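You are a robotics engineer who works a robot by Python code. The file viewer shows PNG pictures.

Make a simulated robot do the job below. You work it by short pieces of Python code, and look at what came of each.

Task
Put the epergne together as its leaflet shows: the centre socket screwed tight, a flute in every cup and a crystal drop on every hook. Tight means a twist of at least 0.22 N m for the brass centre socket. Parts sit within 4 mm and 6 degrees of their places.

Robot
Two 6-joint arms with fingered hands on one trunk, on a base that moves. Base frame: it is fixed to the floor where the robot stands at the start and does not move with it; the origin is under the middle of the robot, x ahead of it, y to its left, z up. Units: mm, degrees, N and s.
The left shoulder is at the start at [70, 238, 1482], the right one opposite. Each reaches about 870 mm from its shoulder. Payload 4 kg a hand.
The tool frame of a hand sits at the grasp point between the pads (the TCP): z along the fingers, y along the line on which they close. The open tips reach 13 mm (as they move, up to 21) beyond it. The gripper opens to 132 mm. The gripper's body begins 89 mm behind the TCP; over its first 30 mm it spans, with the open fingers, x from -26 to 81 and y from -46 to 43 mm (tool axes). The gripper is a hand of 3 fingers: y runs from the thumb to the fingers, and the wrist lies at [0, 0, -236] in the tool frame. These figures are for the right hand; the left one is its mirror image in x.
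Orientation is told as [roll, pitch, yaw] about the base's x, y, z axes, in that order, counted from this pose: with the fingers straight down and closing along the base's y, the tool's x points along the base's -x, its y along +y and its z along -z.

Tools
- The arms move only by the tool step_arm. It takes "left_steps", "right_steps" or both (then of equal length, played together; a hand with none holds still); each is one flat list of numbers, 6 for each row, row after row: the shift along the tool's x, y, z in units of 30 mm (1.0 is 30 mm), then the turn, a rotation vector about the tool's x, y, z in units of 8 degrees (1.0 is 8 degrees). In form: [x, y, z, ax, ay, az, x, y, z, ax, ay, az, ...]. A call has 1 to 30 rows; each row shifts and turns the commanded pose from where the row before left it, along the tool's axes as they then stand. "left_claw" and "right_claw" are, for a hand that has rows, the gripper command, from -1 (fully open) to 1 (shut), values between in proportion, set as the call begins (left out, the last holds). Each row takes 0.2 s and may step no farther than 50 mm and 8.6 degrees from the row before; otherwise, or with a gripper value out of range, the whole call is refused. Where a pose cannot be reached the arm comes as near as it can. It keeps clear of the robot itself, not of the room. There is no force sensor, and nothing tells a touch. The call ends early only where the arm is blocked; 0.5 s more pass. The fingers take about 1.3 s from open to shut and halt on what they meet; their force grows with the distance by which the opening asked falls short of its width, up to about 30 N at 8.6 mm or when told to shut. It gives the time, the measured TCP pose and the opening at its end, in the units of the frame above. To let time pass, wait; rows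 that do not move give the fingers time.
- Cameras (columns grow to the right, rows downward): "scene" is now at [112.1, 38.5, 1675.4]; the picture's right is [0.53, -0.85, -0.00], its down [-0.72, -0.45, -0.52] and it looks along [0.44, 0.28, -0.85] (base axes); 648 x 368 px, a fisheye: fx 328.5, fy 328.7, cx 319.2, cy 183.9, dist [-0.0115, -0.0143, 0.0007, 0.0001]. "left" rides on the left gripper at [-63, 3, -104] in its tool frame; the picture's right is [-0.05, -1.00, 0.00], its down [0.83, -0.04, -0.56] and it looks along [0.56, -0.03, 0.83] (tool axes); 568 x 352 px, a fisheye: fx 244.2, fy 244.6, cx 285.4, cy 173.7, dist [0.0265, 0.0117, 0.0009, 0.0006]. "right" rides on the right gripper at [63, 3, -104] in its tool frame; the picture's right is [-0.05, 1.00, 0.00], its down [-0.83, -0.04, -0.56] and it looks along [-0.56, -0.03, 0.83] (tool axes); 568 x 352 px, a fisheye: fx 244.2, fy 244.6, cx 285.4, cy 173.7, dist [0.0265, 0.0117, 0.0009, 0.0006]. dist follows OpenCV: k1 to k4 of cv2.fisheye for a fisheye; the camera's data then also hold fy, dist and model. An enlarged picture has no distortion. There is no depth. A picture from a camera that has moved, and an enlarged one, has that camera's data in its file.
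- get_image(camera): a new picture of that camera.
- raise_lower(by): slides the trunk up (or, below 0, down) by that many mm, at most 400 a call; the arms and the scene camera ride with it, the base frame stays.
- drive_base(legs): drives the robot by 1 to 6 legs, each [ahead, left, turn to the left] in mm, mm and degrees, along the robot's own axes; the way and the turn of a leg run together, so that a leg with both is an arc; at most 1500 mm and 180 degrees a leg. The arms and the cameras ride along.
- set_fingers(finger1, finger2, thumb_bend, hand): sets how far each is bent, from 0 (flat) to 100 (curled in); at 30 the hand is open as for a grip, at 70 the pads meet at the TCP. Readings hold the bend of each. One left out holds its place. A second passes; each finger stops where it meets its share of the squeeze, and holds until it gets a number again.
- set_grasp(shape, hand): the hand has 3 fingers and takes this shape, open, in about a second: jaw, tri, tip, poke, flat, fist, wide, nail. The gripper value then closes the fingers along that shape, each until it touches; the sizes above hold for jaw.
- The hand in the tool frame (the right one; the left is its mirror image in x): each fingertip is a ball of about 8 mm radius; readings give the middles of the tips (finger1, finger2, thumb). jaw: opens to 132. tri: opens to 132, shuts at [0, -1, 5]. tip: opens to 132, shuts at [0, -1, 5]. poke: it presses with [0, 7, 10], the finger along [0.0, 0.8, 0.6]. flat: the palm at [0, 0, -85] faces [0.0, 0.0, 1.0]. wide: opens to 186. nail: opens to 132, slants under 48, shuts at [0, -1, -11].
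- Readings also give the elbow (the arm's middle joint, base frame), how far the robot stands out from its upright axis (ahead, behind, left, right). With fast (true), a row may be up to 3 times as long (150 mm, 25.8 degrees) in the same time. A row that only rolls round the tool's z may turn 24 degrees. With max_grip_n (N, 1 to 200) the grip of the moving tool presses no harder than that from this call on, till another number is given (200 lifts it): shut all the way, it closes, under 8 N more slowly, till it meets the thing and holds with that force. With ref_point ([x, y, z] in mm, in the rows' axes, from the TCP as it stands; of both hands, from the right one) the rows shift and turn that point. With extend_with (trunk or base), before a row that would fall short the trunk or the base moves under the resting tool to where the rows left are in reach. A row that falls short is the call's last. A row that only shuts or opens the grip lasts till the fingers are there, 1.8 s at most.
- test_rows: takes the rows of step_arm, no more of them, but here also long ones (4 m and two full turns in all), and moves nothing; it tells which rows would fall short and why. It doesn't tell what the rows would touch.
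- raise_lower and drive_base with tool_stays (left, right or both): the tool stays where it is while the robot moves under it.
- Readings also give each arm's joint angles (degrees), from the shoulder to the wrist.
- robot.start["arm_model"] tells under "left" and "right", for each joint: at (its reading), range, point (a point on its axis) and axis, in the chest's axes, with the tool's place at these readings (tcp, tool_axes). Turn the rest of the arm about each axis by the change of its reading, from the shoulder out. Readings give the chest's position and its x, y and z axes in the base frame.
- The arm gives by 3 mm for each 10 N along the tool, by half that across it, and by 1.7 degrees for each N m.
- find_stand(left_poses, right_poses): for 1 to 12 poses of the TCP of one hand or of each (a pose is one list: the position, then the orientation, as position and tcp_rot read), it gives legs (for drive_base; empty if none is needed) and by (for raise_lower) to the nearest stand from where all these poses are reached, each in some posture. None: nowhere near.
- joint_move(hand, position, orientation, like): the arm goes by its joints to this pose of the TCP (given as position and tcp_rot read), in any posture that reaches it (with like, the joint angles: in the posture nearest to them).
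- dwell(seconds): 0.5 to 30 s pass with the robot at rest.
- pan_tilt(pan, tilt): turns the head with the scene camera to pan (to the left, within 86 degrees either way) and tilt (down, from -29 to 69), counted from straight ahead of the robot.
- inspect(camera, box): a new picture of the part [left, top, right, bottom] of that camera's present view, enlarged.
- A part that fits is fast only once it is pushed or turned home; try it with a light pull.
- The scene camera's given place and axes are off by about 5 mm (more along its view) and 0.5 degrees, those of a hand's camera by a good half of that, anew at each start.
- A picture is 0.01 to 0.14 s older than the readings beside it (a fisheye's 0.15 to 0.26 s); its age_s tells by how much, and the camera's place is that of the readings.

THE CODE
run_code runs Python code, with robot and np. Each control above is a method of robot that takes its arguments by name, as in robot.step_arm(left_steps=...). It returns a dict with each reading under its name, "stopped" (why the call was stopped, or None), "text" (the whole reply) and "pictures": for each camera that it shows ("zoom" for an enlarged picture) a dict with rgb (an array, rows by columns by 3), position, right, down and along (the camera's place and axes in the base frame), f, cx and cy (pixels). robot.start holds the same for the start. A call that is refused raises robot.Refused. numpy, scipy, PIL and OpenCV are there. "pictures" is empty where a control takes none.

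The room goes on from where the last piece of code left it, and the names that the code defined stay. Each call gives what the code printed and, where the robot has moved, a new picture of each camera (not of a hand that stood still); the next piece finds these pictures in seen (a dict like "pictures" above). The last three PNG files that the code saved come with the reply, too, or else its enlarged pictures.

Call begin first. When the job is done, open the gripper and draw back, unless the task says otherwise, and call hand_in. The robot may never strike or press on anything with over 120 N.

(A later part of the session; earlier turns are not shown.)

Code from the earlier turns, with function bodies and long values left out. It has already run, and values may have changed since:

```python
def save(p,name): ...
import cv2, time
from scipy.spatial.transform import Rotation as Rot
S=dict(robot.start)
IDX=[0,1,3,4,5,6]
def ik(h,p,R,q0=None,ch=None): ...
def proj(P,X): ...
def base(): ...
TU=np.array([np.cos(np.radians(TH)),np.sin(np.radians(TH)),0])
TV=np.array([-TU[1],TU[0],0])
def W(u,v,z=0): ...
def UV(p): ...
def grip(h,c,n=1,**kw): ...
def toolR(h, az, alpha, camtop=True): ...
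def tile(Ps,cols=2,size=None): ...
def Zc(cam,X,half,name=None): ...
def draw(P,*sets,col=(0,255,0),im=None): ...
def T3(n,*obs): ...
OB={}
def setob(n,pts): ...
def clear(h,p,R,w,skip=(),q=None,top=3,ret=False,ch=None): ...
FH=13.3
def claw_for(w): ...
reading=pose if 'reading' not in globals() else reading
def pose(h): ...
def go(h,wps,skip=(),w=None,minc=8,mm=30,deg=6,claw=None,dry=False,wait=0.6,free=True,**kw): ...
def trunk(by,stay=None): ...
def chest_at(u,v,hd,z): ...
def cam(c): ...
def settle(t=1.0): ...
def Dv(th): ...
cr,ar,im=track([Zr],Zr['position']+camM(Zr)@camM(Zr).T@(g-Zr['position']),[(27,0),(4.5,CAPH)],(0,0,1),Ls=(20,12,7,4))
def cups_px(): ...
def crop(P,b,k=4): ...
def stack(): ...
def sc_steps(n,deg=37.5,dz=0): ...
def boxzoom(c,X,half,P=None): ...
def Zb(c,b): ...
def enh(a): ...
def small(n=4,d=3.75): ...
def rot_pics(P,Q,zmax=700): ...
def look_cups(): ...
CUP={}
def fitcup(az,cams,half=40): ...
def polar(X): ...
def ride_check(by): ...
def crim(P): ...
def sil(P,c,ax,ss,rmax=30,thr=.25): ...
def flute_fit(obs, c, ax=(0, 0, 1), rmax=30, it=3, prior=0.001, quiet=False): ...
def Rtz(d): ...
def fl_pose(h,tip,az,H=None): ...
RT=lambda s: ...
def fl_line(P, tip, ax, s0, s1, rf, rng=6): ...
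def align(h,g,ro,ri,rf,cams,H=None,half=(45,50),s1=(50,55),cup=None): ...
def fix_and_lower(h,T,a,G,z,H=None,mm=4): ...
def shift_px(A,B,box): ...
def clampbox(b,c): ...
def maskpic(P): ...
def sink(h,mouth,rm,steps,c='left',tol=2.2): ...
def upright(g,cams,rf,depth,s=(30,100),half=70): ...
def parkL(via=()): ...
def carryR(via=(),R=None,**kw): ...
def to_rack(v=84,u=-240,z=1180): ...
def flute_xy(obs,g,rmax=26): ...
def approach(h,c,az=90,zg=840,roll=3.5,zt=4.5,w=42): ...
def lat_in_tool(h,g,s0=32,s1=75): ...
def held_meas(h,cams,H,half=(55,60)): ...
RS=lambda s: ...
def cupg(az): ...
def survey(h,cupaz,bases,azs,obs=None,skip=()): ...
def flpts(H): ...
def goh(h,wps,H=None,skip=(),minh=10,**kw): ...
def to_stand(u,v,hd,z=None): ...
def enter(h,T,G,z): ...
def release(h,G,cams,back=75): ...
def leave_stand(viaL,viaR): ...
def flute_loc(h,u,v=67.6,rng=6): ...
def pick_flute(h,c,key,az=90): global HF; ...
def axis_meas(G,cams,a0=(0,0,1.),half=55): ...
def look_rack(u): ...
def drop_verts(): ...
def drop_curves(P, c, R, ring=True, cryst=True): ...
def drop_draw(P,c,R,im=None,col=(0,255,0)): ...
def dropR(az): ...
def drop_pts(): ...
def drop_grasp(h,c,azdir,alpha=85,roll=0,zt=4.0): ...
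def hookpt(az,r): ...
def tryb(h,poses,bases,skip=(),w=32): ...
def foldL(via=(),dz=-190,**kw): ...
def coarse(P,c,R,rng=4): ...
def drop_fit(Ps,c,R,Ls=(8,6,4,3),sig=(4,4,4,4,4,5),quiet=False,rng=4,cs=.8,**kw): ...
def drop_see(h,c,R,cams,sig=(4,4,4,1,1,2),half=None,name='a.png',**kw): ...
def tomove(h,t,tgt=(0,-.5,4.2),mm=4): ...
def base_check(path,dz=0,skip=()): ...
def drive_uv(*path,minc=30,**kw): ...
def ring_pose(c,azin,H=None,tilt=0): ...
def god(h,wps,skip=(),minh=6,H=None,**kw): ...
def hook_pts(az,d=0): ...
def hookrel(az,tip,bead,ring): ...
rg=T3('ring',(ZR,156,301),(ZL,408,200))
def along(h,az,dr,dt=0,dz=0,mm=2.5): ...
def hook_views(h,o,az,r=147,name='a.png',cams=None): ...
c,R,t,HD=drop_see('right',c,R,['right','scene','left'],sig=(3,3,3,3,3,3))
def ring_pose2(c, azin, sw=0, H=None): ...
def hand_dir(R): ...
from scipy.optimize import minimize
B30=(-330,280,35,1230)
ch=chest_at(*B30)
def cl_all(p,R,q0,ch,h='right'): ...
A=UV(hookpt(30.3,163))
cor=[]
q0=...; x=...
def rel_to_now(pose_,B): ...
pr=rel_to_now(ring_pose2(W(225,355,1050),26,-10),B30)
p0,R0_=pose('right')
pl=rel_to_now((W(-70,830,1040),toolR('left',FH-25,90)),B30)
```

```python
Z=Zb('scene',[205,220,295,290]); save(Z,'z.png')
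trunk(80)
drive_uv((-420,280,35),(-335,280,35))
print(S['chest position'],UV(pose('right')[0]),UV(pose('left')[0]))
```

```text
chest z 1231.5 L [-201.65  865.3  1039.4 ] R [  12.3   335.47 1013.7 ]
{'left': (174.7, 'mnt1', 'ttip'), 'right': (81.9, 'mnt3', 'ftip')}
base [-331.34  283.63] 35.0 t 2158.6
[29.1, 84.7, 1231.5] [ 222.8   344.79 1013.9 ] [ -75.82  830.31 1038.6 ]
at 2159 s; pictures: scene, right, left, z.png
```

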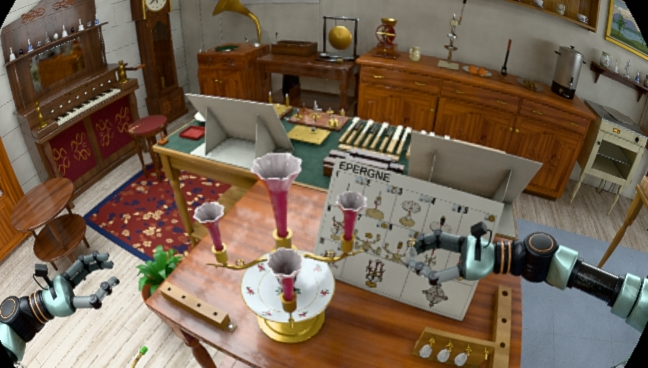

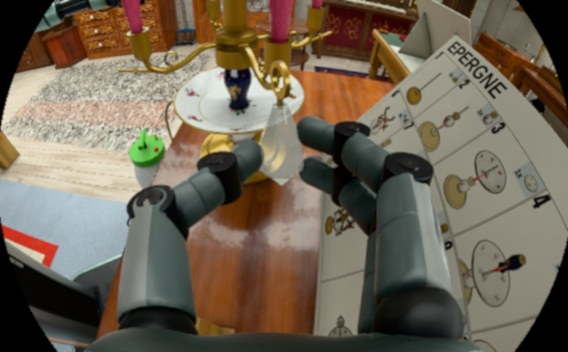

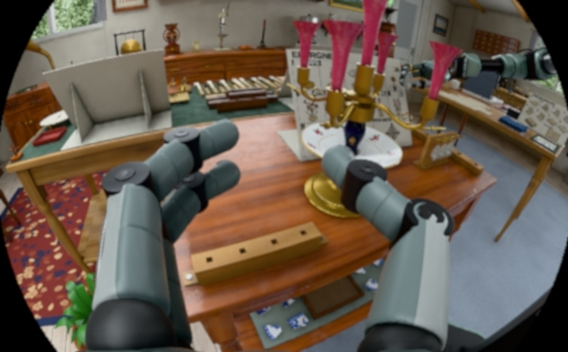

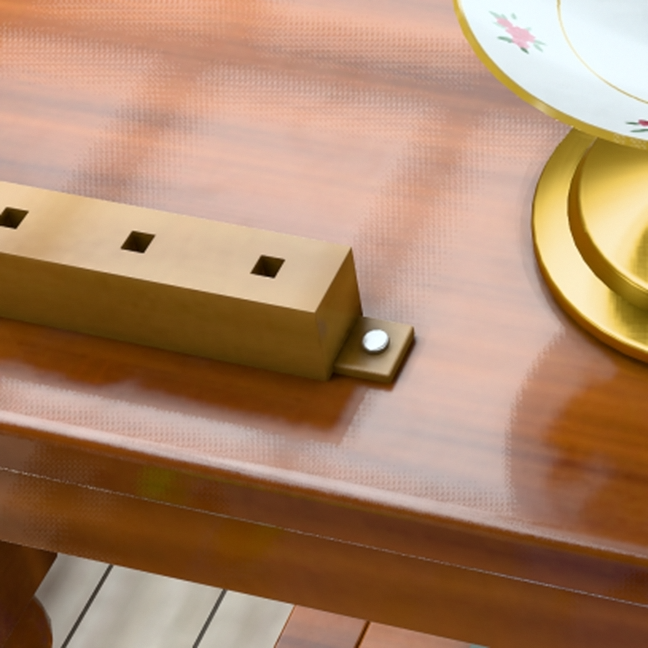

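```python
hk=hookpt(30.3,150)
for tgt,az,al in (((170,810,1000),-35,95),((150,800,1010),-30,100),((180,790,990),-38,95)):
    go('left',[(W(*tgt),toolR('left',FH+az,al))],dry=True)
P=cam('right'); Ps=cam('scene')
L=np.array([W(273,178,780.5),W(297,595,780.5),W(447,586,1046),W(423,164,1046),W(273,178,780.5)])
seg=np.vstack([np.linspace(a,b,30) for a,b in zip(L[:-1],L[1:])])
hs=np.vstack([[hookpt(a,r) for r in (134.5,155)] for a in (30.3,120.3,210.2,300.3)])
im=draw(P,seg,hs); im2=draw(Ps,seg,hs)
save(cv2.resize(im,None,fx=2,fy=2),'a.png'); save(cv2.resize(im2,None,fx=2,fy=2),'b.png')
```

```text
sim left: n=9 ikerr 0.0 dq 19 qend [ 53.  12.  26. 104. -82. -11.] j1min 12.0 [(54.4, 'mnt1', 'tbase'), (83.8, 'fl120', 'tbase'), (101.9, 'armrack', 'wrist')]
sim left: n=8 ikerr 0.0 dq 12 qend [ 38.  13.  51. 111. -73.  -4.] j1min 13.0 [(38.6, 'mnt1', 'tbase'), (67.0, 'fl120', 'tbase'), (102.8, 'armrack', 'wrist')]
sim left: n=9 ikerr 1.8 dq 29 qend [ 60.  10.  11. 102. -85. -19.] j1min 10.0 [(40.0, 'mnt1', 'tbase'), (70.6, 'fl120', 'tbase'), (84.8, 'armrack', 'wrist')]
at 2159 s; pictures: a.png, b.png
```

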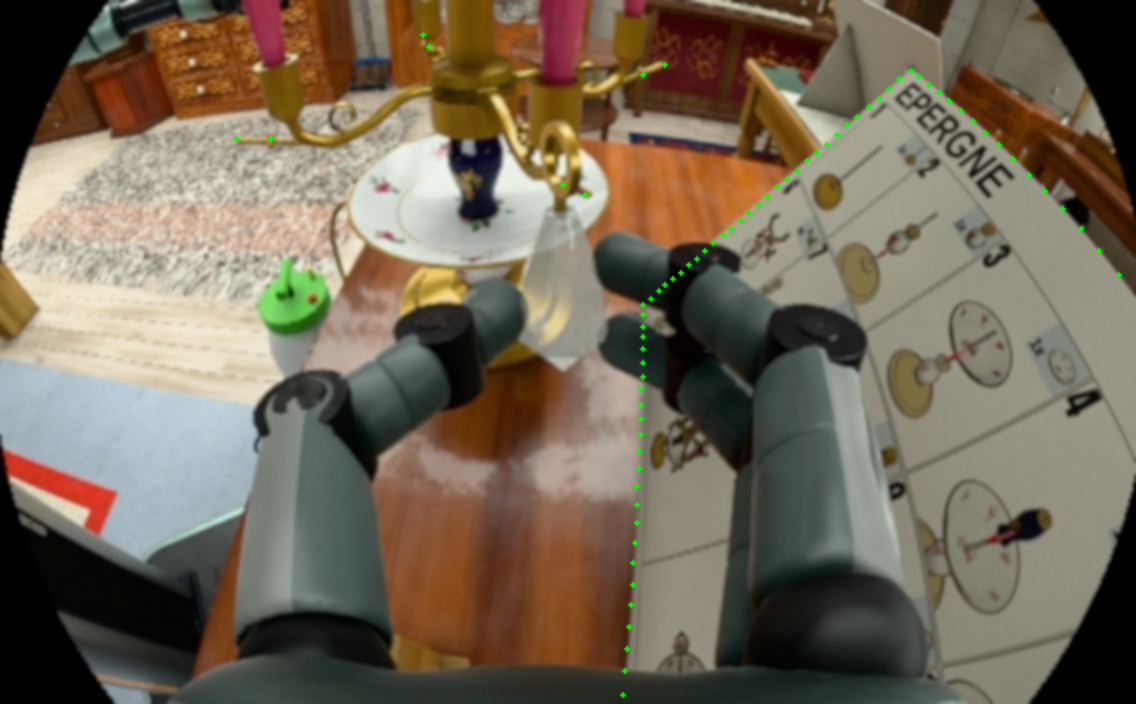

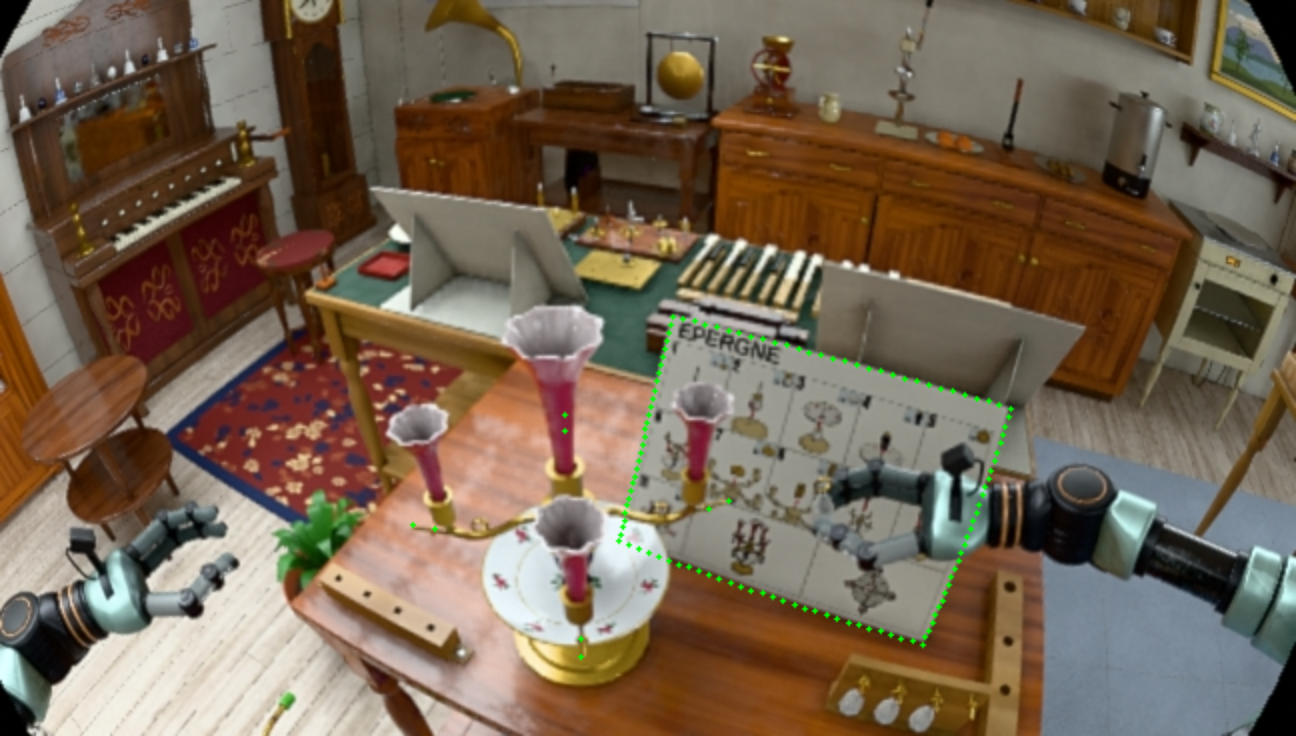

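```python
go('left',[(W(160,820,1005),toolR('left',FH-33,97))])
cp={v:ring_pose2(W(x[0],v,x[1]),x[2],x[3]) for v,x in cor}
god('right',[cp[420],cp[460],cp[500],cp[540]],mm=12,minc=12)
Zs=[Zc('scene',W(300,430,990),120),Zc('left',W(300,500,1000),130)]; save(tile(Zs,2),'a.png')
```

```text
sim left: n=8 ikerr 0.0 dq 17 qend [ 49.  13.  32. 107. -80. -10.] j1min 13.0 [(62.3, 'mnt1', 'tbase'), (90.6, 'fl120', 'tbase'), (105.5, 'armrack', 'wrist')]
left at [ 161.61  819.71 1007.5 ] err [1.6 0.1 2.5] 0.2 w 41.6
held clearance [(40.4, 'mnt3'), (61.9, 'leaflet'), (66.9, 'dish')]
sim right: n=21 ikerr 0.0 dq 22 qend [ 30.  17.  77.  79. -73.  17.] j1min 17.0 [(18.3, 'mnt3', 'tbase'), (20.8, 'leaflet', 'fbase'), (36.7, 'fl300', 'tbase')]
right at [305.94 526.54 965.6 ] err [ 2.2 -0.2 -0.6] 0.2 w 17.4
at 2167 s; pictures: scene, right, left, a.png
```

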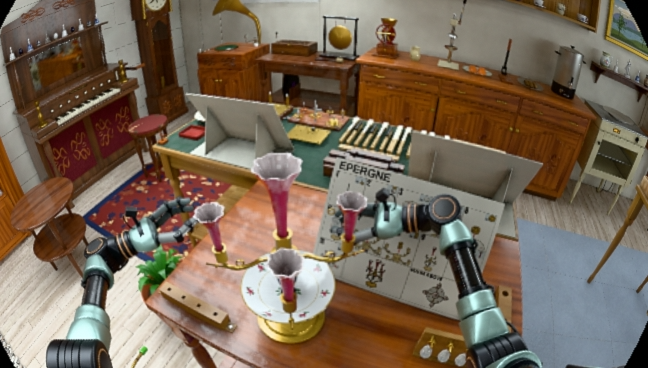

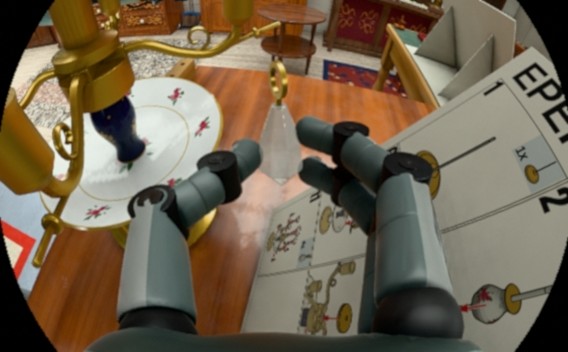

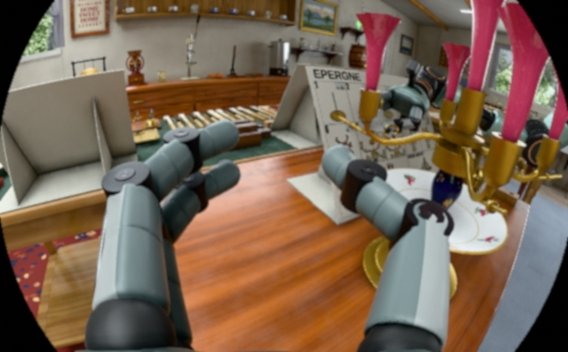

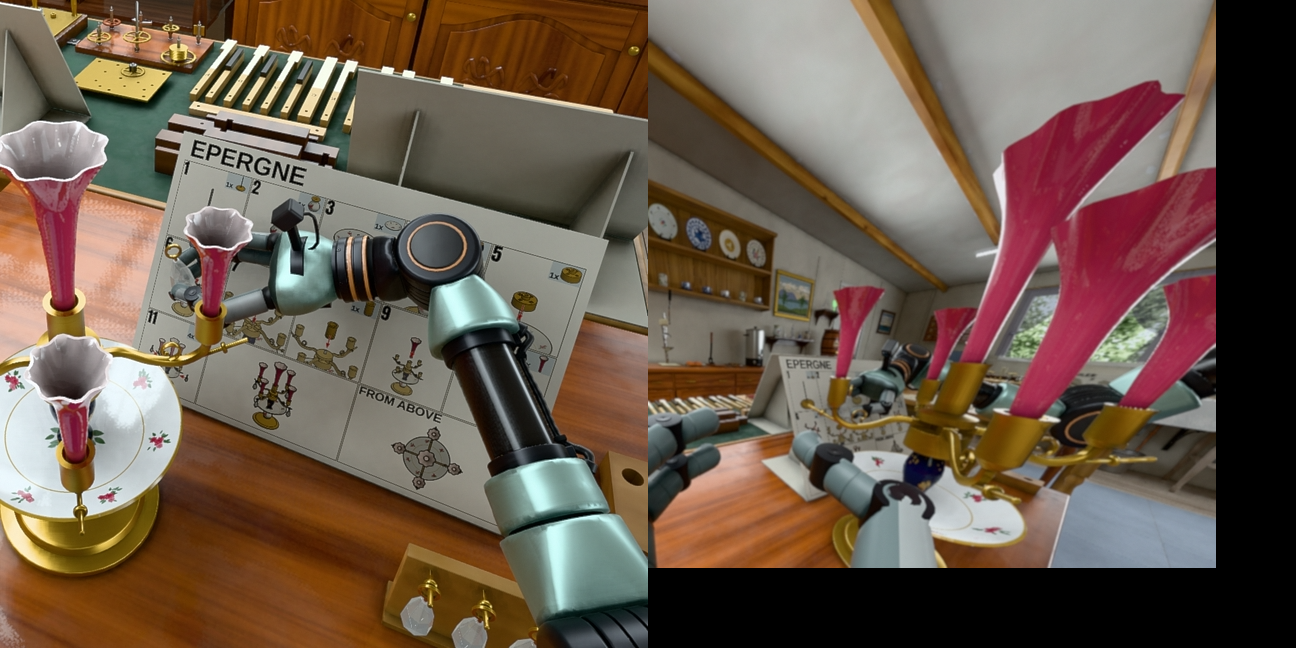

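```python
pA=ring_pose2(hookpt(30.3,166),32.5,-11.5)
god('right',[cp[580],cp[620],pA],mm=8,minc=12,minh=5)
settle(.5)
hk=hookpt(30.3,152); Zs=[Zc('right',hk,34),Zc('left',hk,36)]; save(tile(Zs,2),'a.png')
rg=reading('right'); cr=rg[0]+rg[1]@HD[0]
for Z in Zs: print(proj(Z,np.array([hookpt(30.3,155),hookpt(30.3,134.5),cr])).round(0))
```

```text
held clearance [(2.1, 'mnt0'), (30.9, 'fl30'), (58.1, 'dish')]
Traceback (most recent call last):
  File "code362", line 2, in <module>
    god('right',[cp[580],cp[620],pA],mm=8,minc=12,minh=5)
    ~~~^^^^^^^^^^^^^^^^^^^^^^^^^^^^^^^^^^^^^^^^^^^^^^^^^^
  File "code343", line 6, in god
    if held_clear(h,wps,drop_pts()@H[1].T+H[0],skip,mm=8)<minh: raise RuntimeError('held part too near')
                                                                ^^^^^^^^^^^^^^^^^^^^^^^^^^^^^^^^^^^^^^^^
RuntimeError: held part too near
at 2167 s; pictures: none, as the robot has not moved
```

```python
pA0=ring_pose2(hookpt(30.3,172)-Dv(120.3)*14,30.8,-12); pA=ring_pose2(hookpt(30.3,170),31.5,-12)
god('right',[cp[580],pA0,pA],mm=8,minc=12,minh=4)
settle(.5)
hk=hookpt(30.3,154); Zs=[Zc('right',hk,34),Zc('left',hk,36)]; save(tile(Zs,2),'a.png')
rg=reading('right'); cr=rg[0]+rg[1]@HD[0]
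for Z in Zs: print(proj(Z,np.array([hookpt(30.3,155),hookpt(30.3,134.5),cr])).round(0))
```

```text
held clearance [(10.8, 'mnt0'), (38.3, 'fl30'), (62.0, 'dish')]
sim right: n=18 ikerr 0.0 dq 2 qend [ 43.   2.  55.  69. -68.   9.] j1min 2.0 [(11.8, 'mnt0', 'tbase'), (19.3, 'leaflet', 'wrist'), (19.9, 'mnt3', 'forearm')]
Traceback (most recent call last):
  File "code363", line 2, in <module>
    god('right',[cp[580],pA0,pA],mm=8,minc=12,minh=4)
    ~~~^^^^^^^^^^^^^^^^^^^^^^^^^^^^^^^^^^^^^^^^^^^^^^
  File "code343", line 7, in god
    return go(h,wps,w=18,deg=4,mm=kw.pop('mm',20),**kw)
  File "code57", line 26, in go
    if e>3 or c<minc or dq>35: raise RuntimeError('path refused by my check')
                               ^^^^^^^^^^^^^^^^^^^^^^^^^^^^^^^^^^^^^^^^^^^^^^
RuntimeError: path refused by my check
at 2167 s; pictures: none, as the robot has not moved
```

```python
god('right',[cp[580],pA0,pA],mm=8,minc=10,minh=4)
settle(.5)
hk=hookpt(30.3,154); Zs=[Zc('right',hk,34),Zc('left',hk,36)]; save(tile(Zs,2),'a.png')
rg=reading('right'); cr=rg[0]+rg[1]@HD[0]
for Z in Zs: print(proj(Z,np.array([hookpt(30.3,155),hookpt(30.3,134.5),cr])).round(0))
```

```text
held clearance [(10.8, 'mnt0'), (38.3, 'fl30'), (62.0, 'dish')]
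sim right: n=18 ikerr 0.0 dq 2 qend [ 43.   2.  55.  69. -68.   9.] j1min 2.0 [(11.8, 'mnt0', 'tbase'), (19.3, 'leaflet', 'wrist'), (19.9, 'mnt3', 'forearm')]
right at [299.55 648.17 957.3 ] err [-1.8 -1.6 -0.7] 0.4 w 17.0
[[318. 297.]
 [-26. 455.]
 [528. 201.]]
[[258. 298.]
 [368. 355.]
 [193. 262.]]
at 2172 s; pictures: scene, right, a.png
```

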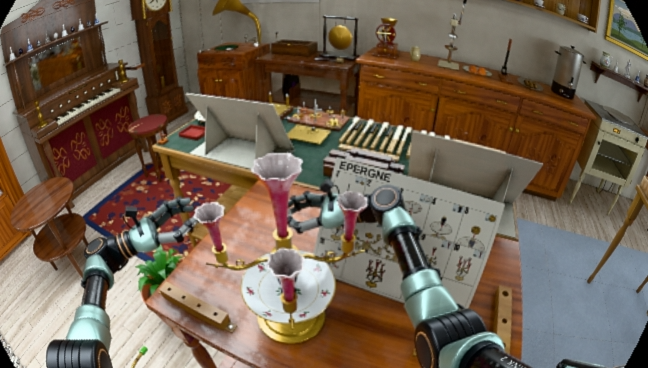

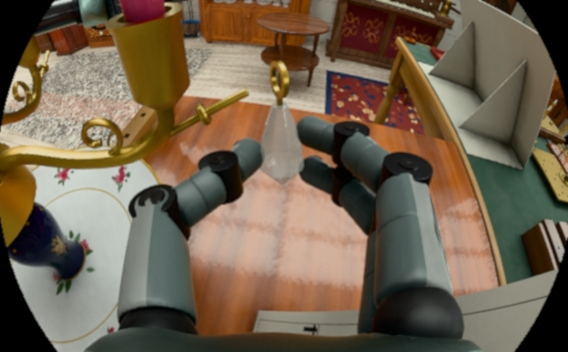

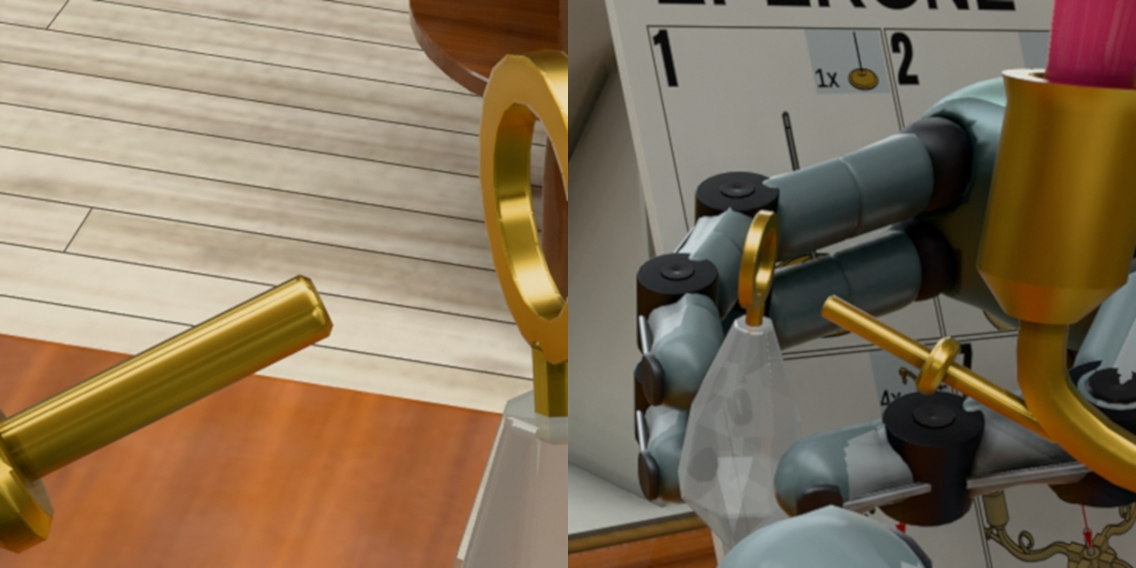

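```python
hk=hookpt(30.3,153); Zs=[Zc('right',hk,50),Zc('left',hk,30)]; save(tile(Zs,2),'a.png')
for Z in Zs: print(proj(Z,np.array([hookpt(30.3,155),hookpt(30.3,134.5),cr])).round(0))
```

```text
[[329. 305.]
 [ 99. 410.]
 [469. 240.]]
[[259. 294.]
 [391. 362.]
 [180. 251.]]
at 2172 s; pictures: a.png
```

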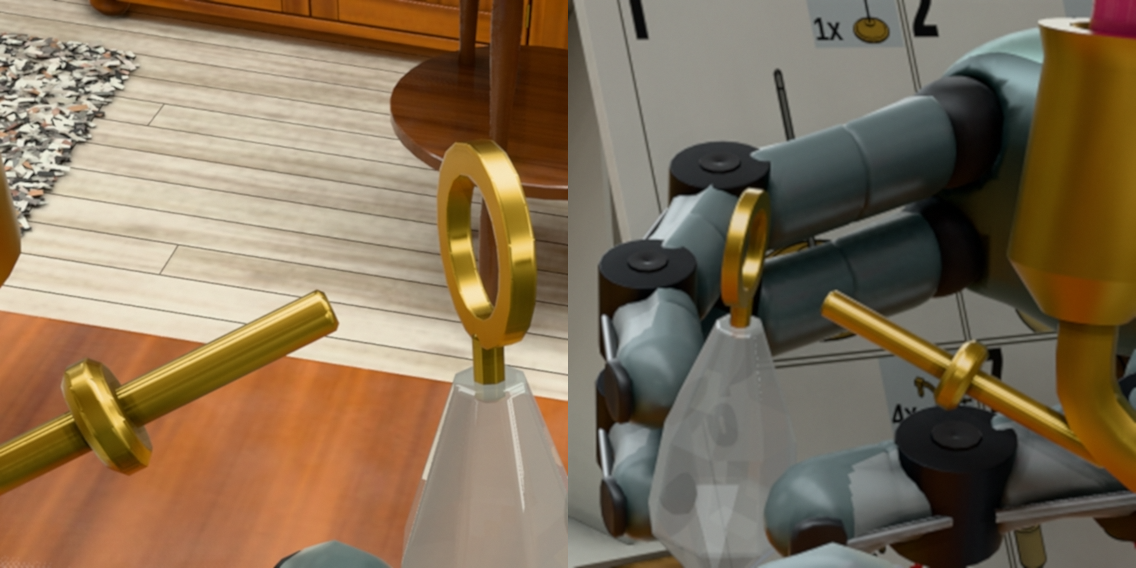

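```python
tip=T3('tip',(Zs[0],329,310),(Zs[1],828-568,304))
bead=T3('bead',(Zs[0],106,416),(Zs[1],962-568,374))
ring=T3('ring',(Zs[0],487,244),(Zs[1],746-568,251))
print(UV(hookpt(30.3,155)),UV(cr))
dr,dt,dz=hookrel(30.3,tip,bead,ring)
```

```text
tip [283.74 654.15 988.12] [0.4, 0.4]
bead [266.08 643.76 981.16] [0.6, 0.6]
ring [296.58 659.33 993.51] [0.3, 0.3]
[284.21 653.71 989.26] [295.19 659.93 993.58]
hook slope 18.8 az 30.5 len 21.6
ring-tip: radial 13.7 tangential -2.0 above the axis 0.9 | ring-bead radial 34.2
at 2172 s; pictures: none, as the robot has not moved
```

```python
along('right',30.3,-9,2.0,-1.4)
p,R_=pose('right'); c,R,t,HDn=drop_see('right',p+R_@HD[0],R_@HD[1],['right','left'],sig=(3,3,3,3,3,3),name='b.png',half=66); print(HDn,HD)
hk=hookpt(30.3,149); Zs=[Zc('right',hk,44),Zc('left',hk,30)]; save(tile(Zs,2),'a.png')
```

```text
ring [287.7 657.1 989.4] az 31.2 tilt u,v [-7.6 10.1] inl 269 / 294 cam shifts [0.6 0.6]
grip point in tool [-0.   0.5  5. ]
[array([38.42,  1.35,  0.59]), array([[ 0.02,  0.11,  0.99],
       [ 0.92, -0.39,  0.02],
       [ 0.39,  0.91, -0.11]])] [array([38.36,  2.19,  0.76]), array([[ 0.  ,  0.13,  0.99],
       [ 0.92, -0.39,  0.05],
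       [ 0.39,  0.91, -0.12]])]
at 2174 s; pictures: scene, right, b.png, a.png
```

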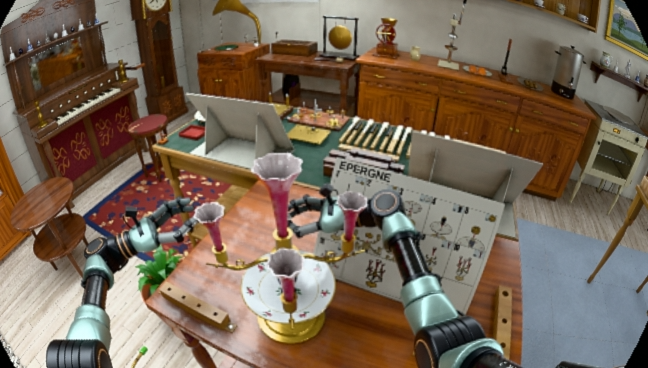

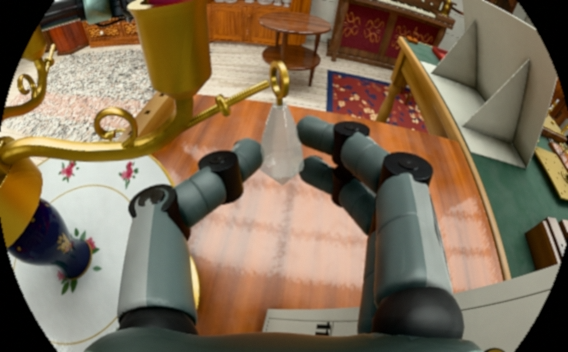

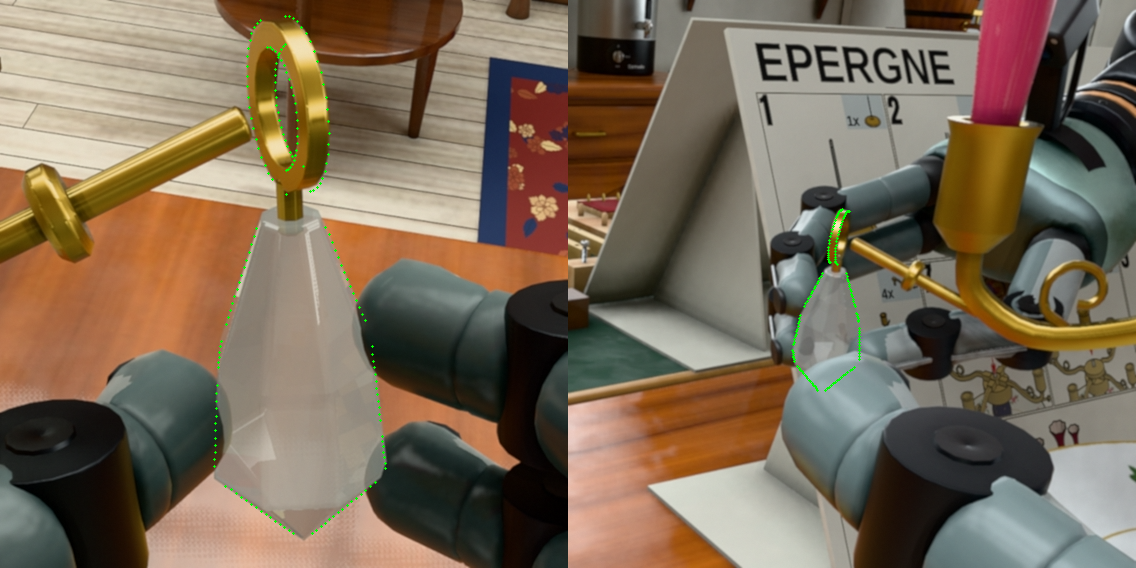

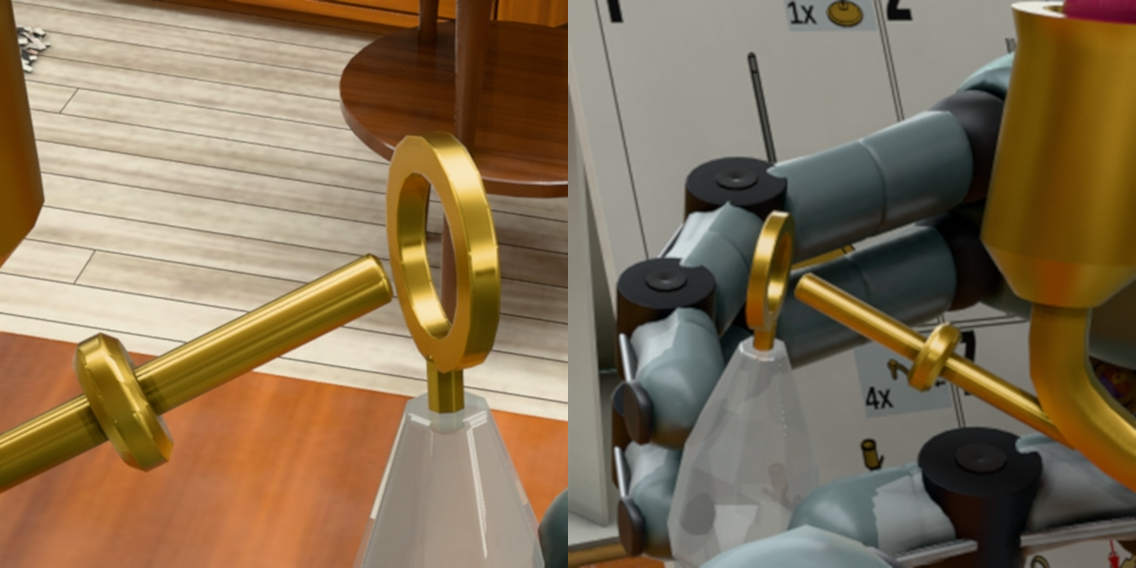

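```python
HD=HDn
tip=T3('tip',(Zs[0],382,278),(Zs[1],800-568,287))
bead=T3('bead',(Zs[0],123,402),(Zs[1],937-568,356))
ring=T3('ring',(Zs[0],443,252),(Zs[1],772-568,272))
dr,dt,dz=hookrel(30.3,tip,bead,ring)
assert abs(dt)<2 and abs(dz)<2
along('right',30.3,-12,-dt,-dz-.5,mm=2)
hk=hookpt(30.3,143); Zs=[Zc('right',hk,40),Zc('left',hk,30)]; save(tile(Zs,2),'a.png')
```

```text
tip [284.03 654.26 988.16] [0.5, 0.5]
bead [266.47 643.43 981.35] [1.0, 1.0]
ring [288.13 656.3  989.69] [0.6, 0.6]
hook slope 18.3 az 31.7 len 21.7
ring-tip: radial 4.6 tangential -0.3 above the axis 0.0 | ring-bead radial 25.2
at 2177 s; pictures: scene, right, a.png
```

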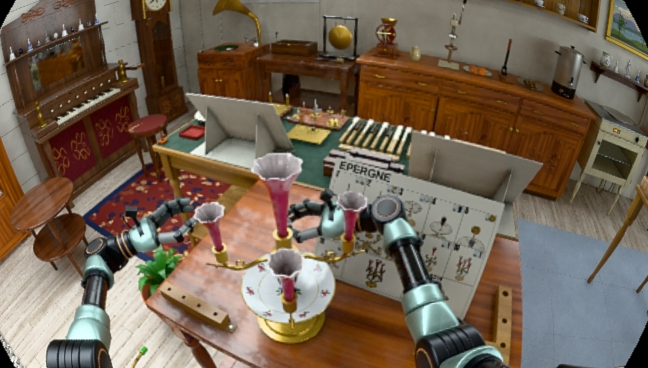

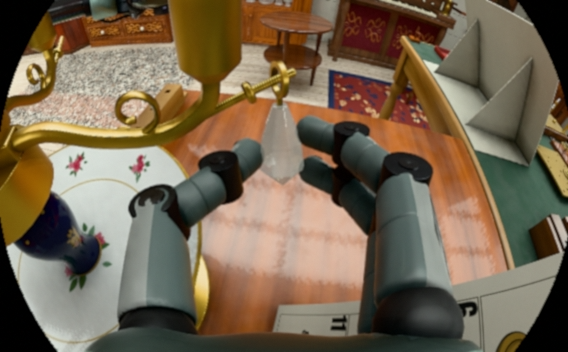

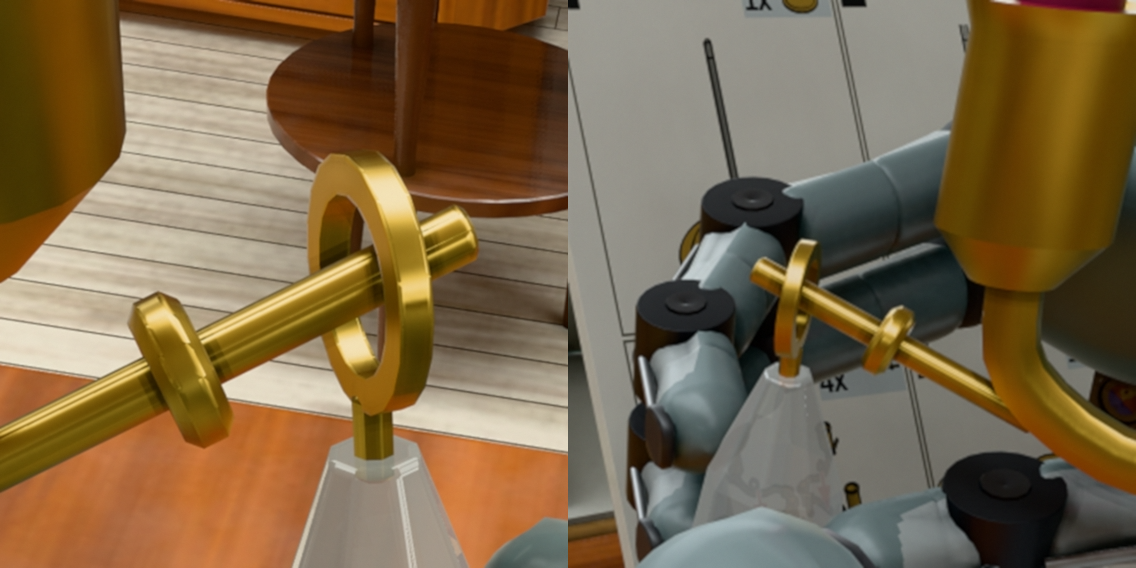

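```python
tip=T3('tip',(Zs[0],469,231),(Zs[1],757-568,269))
bead=T3('bead',(Zs[0],180,369),(Zs[1],889-568,339))
ring=T3('ring',(Zs[0],371,283),(Zs[1],798-568,300))
dr,dt,dz=hookrel(30.3,tip,bead,ring)
p,R_=pose('right'); cr=p+R_@HD[0]; tgt=cr+Dv(30.3)*-8+[0,0,-8*.33-2]
for yaw,sw in ((0,0),(2,0),(2,4),(3,6),(2,8)):
    Q=Rtz(yaw)@Rot.from_rotvec(Dv(30.3)*np.radians(sw)).as_matrix(); R1=Q@R_; p1=tgt-R1@HD[0]; q,e=ik('right',p1,R1)
    print(yaw,sw,hand_dir(R1),round(e,1),clear('right',p1,R1,18,(),q,ret=True),clear('right',p1,R1,34,(),q,ret=True))
```

```text
tip [283.94 654.06 988.55] [0.6, 0.6]
bead [266.21 643.71 981.47] [0.7, 0.7]
ring [277.76 651.3  985.23] [0.7, 0.7]
hook slope 19.0 az 30.3 len 21.7
ring-tip: radial -6.7 tangential 0.7 above the axis -1.1 | ring-bead radial 13.8
0 0 (np.float64(96.9), np.float64(72.3)) 0.0 [(10.1, 'mnt3', 'forearm'), (16.2, 'mnt0', 'tmid'), (22.1, 'dish', 'tmid')] [(10.1, 'mnt3', 'forearm'), (15.9, 'mnt0', 'tmid'), (20.7, 'dish', 'tmid')]
2 0 (np.float64(98.9), np.float64(72.3)) 0.0 [(14.0, 'mnt3', 'forearm'), (16.9, 'mnt0', 'tmid'), (22.2, 'dish', 'tmid')] [(14.0, 'mnt3', 'forearm'), (16.6, 'mnt0', 'tmid'), (20.8, 'dish', 'tmid')]
2 4 (np.float64(99.4), np.float64(75.9)) 0.0 [(13.5, 'mnt3', 'forearm'), (16.7, 'mnt0', 'tmid'), (21.4, 'dish', 'tmid')] [(13.5, 'mnt3', 'forearm'), (16.4, 'mnt0', 'tmid'), (20.2, 'dish', 'tmid')]
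3 6 (np.float64(100.6), np.float64(77.8)) 0.0 [(15.7, 'mnt3', 'forearm'), (16.9, 'mnt0', 'tmid'), (17.7, 'leaflet', 'wrist')] [(15.7, 'mnt3', 'forearm'), (16.5, 'mnt0', 'tmid'), (17.7, 'leaflet', 'wrist')]
2 8 (np.float64(99.7), np.float64(79.6)) 0.0 [(14.4, 'mnt3', 'forearm'), (16.5, 'mnt0', 'tmid'), (17.2, 'leaflet', 'wrist')] [(14.4, 'mnt3', 'forearm'), (16.3, 'mnt0', 'tmid'), (17.2, 'leaflet', 'wrist')]
at 2177 s; pictures: none, as the robot has not moved
```

```python
tgt=cr+Dv(30.3)*-8.3+Dv(120.3)*-.7+[0,0,-8.3*.33-1.0]
Q=Rtz(2)@Rot.from_rotvec(Dv(30.3)*np.radians(8)).as_matrix(); R1=Q@R_; p1=tgt-R1@HD[0]
wp=[]
for s in np.linspace(0,1,5)[1:]:
    Qs=Rot.from_rotvec(Rot.from_matrix(Q).as_rotvec()*s).as_matrix()@R_; wp.append((cr+(tgt-cr)*s-Qs@HD[0],Qs))
go('right',wp,w=18,mm=2,deg=1.2,free=False)
hk=hookpt(30.3,141); Zs=[Zc('right',hk,40),Zc('left',hk,30)]; save(tile(Zs,2),'a.png')
```

```text
sim right: n=8 ikerr 0.0 dq 1 qend [ 37.   3.  58.  79. -68.   5.] j1min 2.0 [(12.4, 'mnt3', 'forearm'), (13.4, 'mnt0', 'tmid'), (17.5, 'leaflet', 'wrist')]
right at [273.17 639.61 943.3 ] err [ 0.8 -0.3 -0.4] 0.2 w 17.0
at 2179 s; pictures: scene, right, a.png
```

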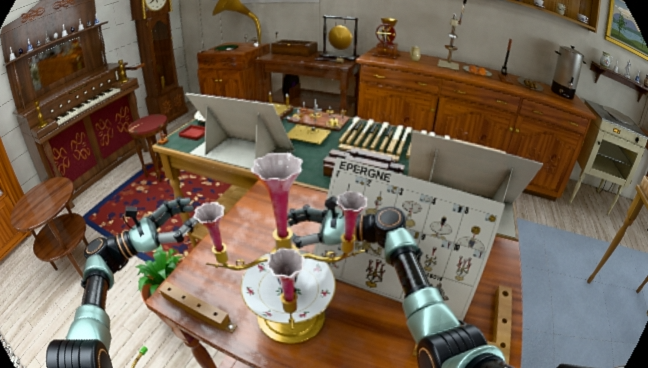

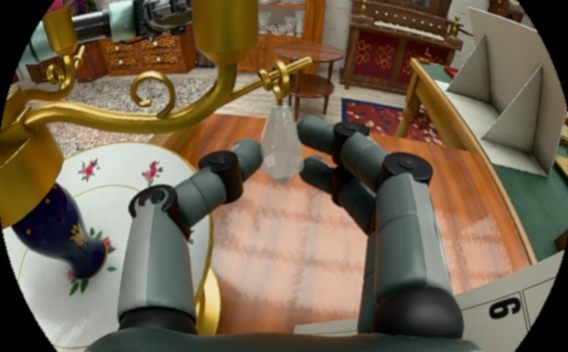

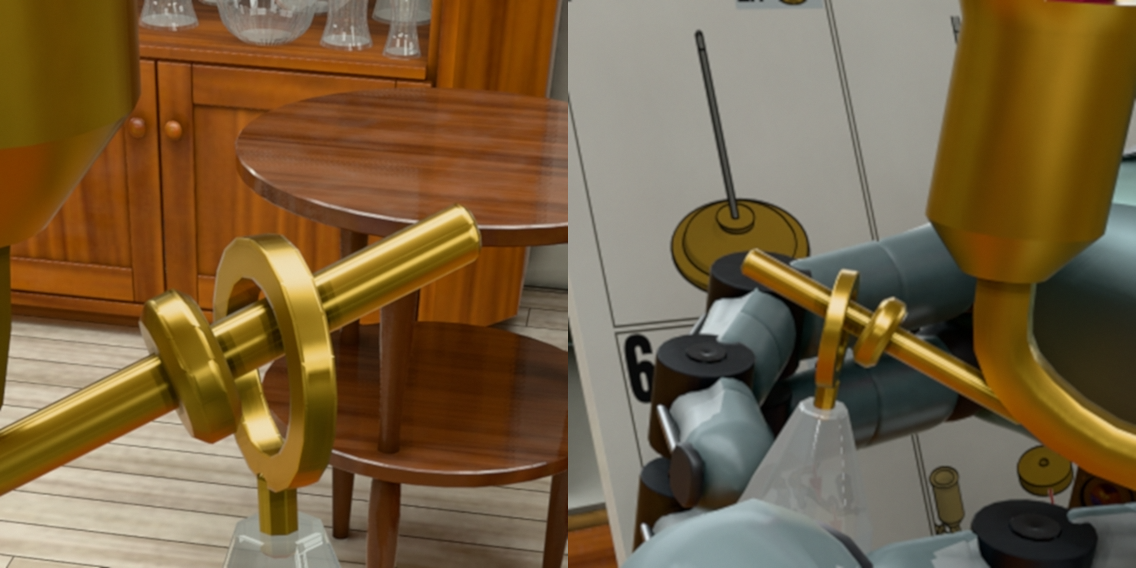

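```python
tip=T3('tip',(Zs[0],470,231),(Zs[1],746-568,262))
bead=T3('bead',(Zs[0],190,366),(Zs[1],881-568,332))
ring=T3('ring',(Zs[0],275,361),(Zs[1],837-568,330))
dr,dt,dz=hookrel(30.3,tip,bead,ring)
rb_=(ring-bead)@Dv(30.3)
assert abs(dt)<2 and -4<dz<0 and rb_<8
along('right',30.3,-(rb_-4.8),-dt,-3.0-dz,mm=1)
grip('right',claw_for(24),n=4); grip('right',claw_for(34),n=4); settle(1.5)
hk=hookpt(30.3,141); Zs=[Zc('right',hk,40),Zc('left',hk-[0,0,10],36)]; save(tile(Zs,2),'a.png')
```

```text
tip [283.31 654.67 988.12] [0.1, 0.1]
bead [265.66 643.59 981.16] [0.4, 0.4]
ring [270.86 647.14 980.56] [0.5, 0.5]
hook slope 18.5 az 32.1 len 22.0
ring-tip: radial -14.6 tangential -0.2 above the axis -2.8 | ring-bead radial 6.3
right width 23.8 bend [63.0, 63.0, 62.0] tips [[11.5, 19.6, 5.3], [-11.7, 20.3, 5.5], [-0.5, -21.2, 4.8]]
right width 33.4 bend [60.0, 60.0, 60.0] tips [[12.3, 24.5, 5.5], [-12.8, 24.7, 6.6], [-0.4, -26.3, 3.7]]
at 2185 s; pictures: scene, right, a.png
```

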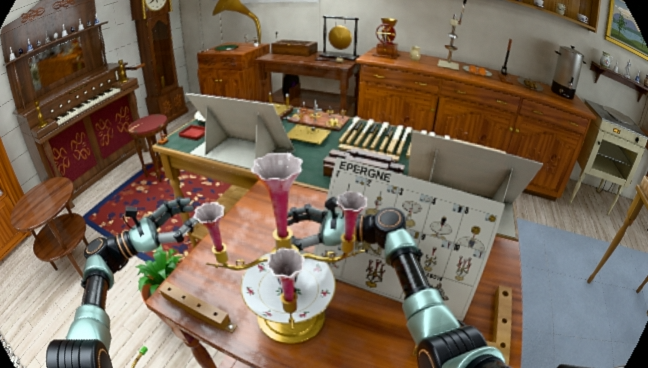

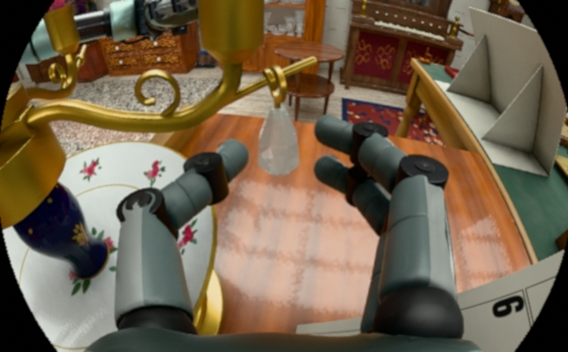

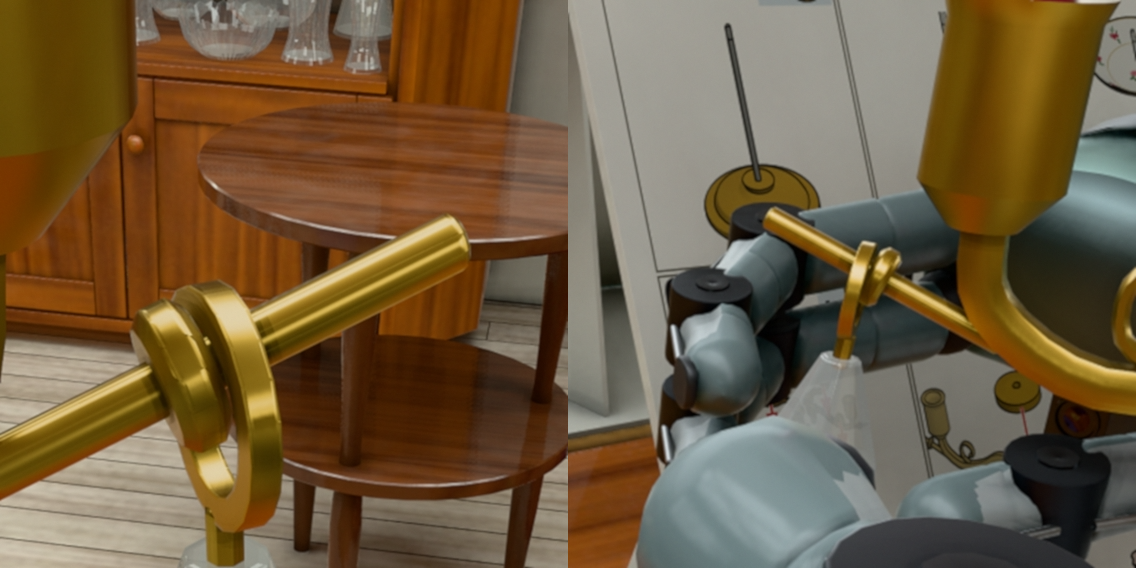

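```python
p,R_=pose('right')
setob('d30',drop_pts()@dropR(30.3).T+hookpt(30.3,138)-[0,0,5])
go('right',[(p-R_[:,2]*30+TU*1,None)],w=34,mm=5,minc=3)
c,R,t,_=drop_see('right',hookpt(30.3,138)-[0,0,5],dropR(30.3),['right','left'],sig=(3,3,3,3,3,5),half=62)
setob('d30',drop_pts()@R.T+c)
```

```text
sim right: n=7 ikerr 0.0 dq 1 qend [ 34.   6.  63.  81. -70.   7.] j1min 3.0 [(5.3, 'd30', 'ttip'), (14.4, 'leaflet', 'wrist'), (16.3, 'mnt0', 'tmid')]
right at [275.82 610.42 948.1 ] err [-1.2 -0.3 -0.3] 0.2 w 33.4
ring [269.2 644.3 978.4] az 33.2 tilt u,v [-1.  -2.6] inl 201 / 276 cam shifts [0.2 0.2]
grip point in tool [-0.  -1.2 38.6]
at 2187 s; pictures: scene, right, a.png
```

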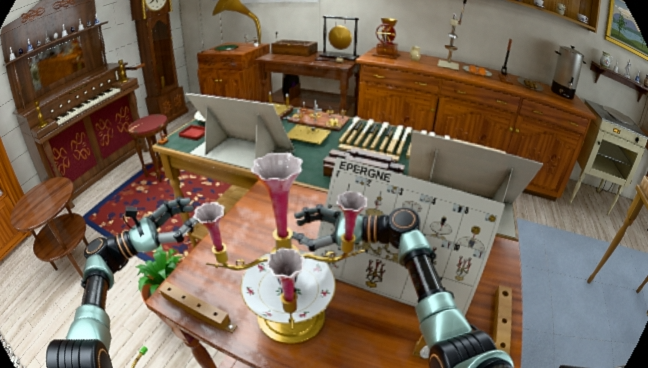

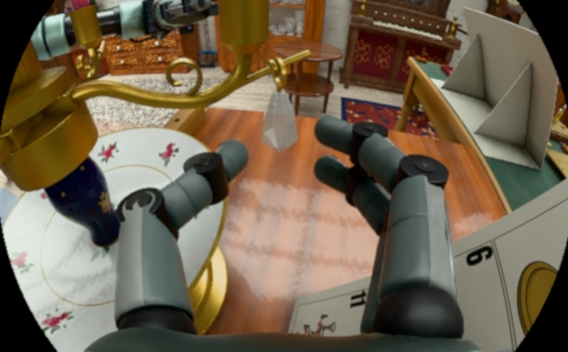

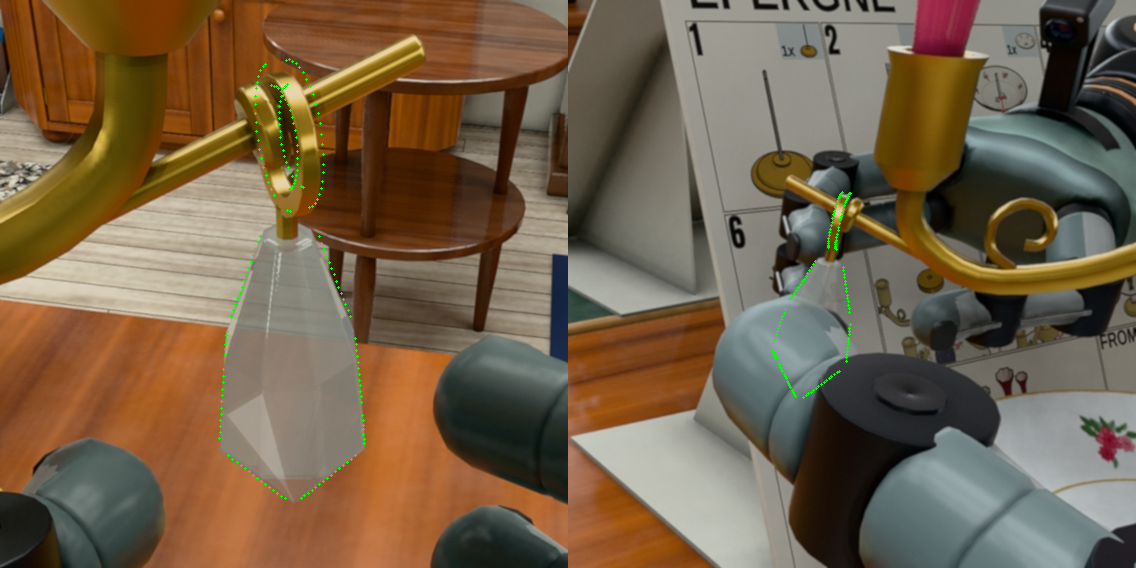

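```python
grip('right',claw_for(20),n=4)
pr=ring_pose2(W(225,355,1050),26,-10)
go('right',[cp[580],cp[540],cp[500],cp[460],cp[420],pr],w=20,mm=12,deg=4,minc=10)
Z=Zc('left',hookpt(30.3,138)-[0,0,20],50); save(Z,'a.png')
```

```text
right width 19.2 bend [64.0, 64.0, 64.0] tips [[11.5, 17.4, 5.5], [-12.0, 16.9, 5.0], [-0.1, -18.9, 4.4]]
sim right: n=29 ikerr 0.0 dq 16 qend [-17.  76. 112. 149. -35.  -2.] j1min 6.0 [(18.0, 'mnt3', 'tbase'), (18.4, 'leaflet', 'wrist'), (24.9, 'd30', 'ttip')]
right at [ 229.12  343.3  1013.6 ] err [ 1.6 -0.5  0.4] 0.3 w 19.2
at 2195 s; pictures: scene, right, a.png
```

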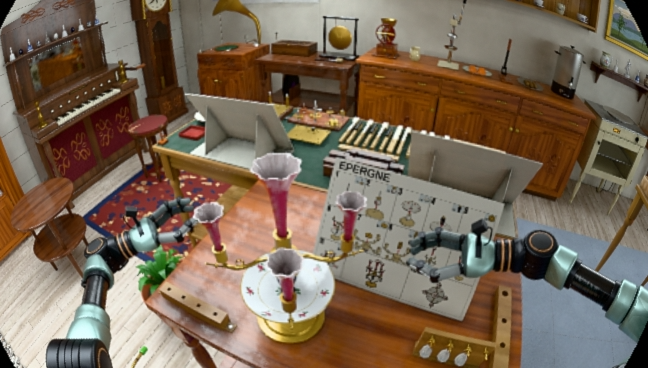

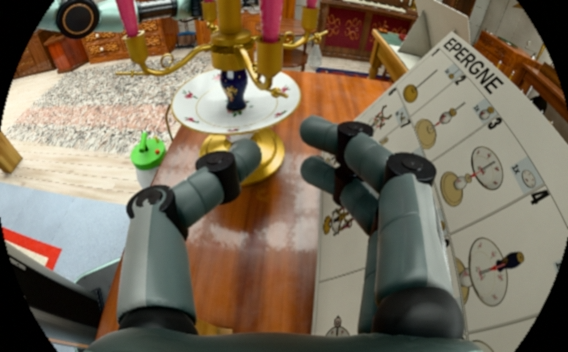

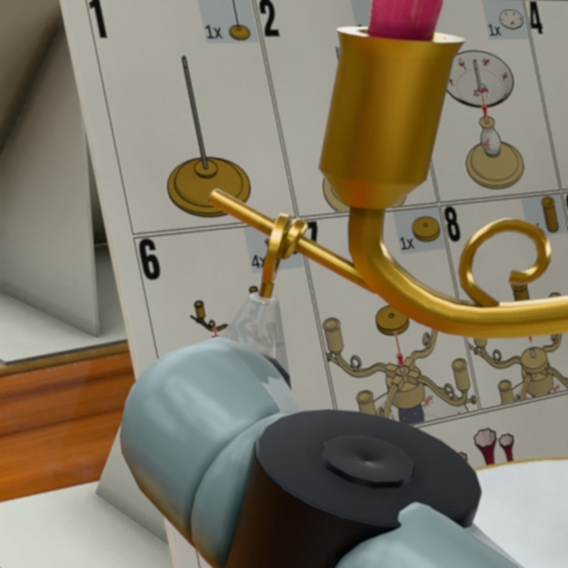

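```python
go('left',[(W(160,820,955),toolR('left',FH-36,97))])
go('right',[(W(262,400,1000),toolR('right',FH+92,82))],w=20,mm=15,deg=4)
settle(1)
c,R,t,_=drop_see('left',hookpt(30.3,138)-[0,0,5],dropR(30.3),['left','right'],sig=(3,3,3,3,3,5),half=50,name='b.png')
print(CUP)
da=upright(np.array([*CUP[30][:2],1030]),['left','right'],RS,26,(30,84),60)
```

```text
sim left: n=2 ikerr 14.0 dq 24 qend [ 56.  13.  11. 106. -85. -23.] j1min 13.0 [(64.0, 'armrack', 'flange'), (66.3, 'mnt1', 'tbase'), (88.4, 'table', 'wrist')]
Traceback (most recent call last):
  File "code374", line 1, in <module>
    go('left',[(W(160,820,955),toolR('left',FH-36,97))])
    ~~^^^^^^^^^^^^^^^^^^^^^^^^^^^^^^^^^^^^^^^^^^^^^^^^^^
  File "code57", line 26, in go
    if e>3 or c<minc or dq>35: raise RuntimeError('path refused by my check')
                               ^^^^^^^^^^^^^^^^^^^^^^^^^^^^^^^^^^^^^^^^^^^^^^
RuntimeError: path refused by my check
at 2195 s; pictures: none, as the robot has not moved
```

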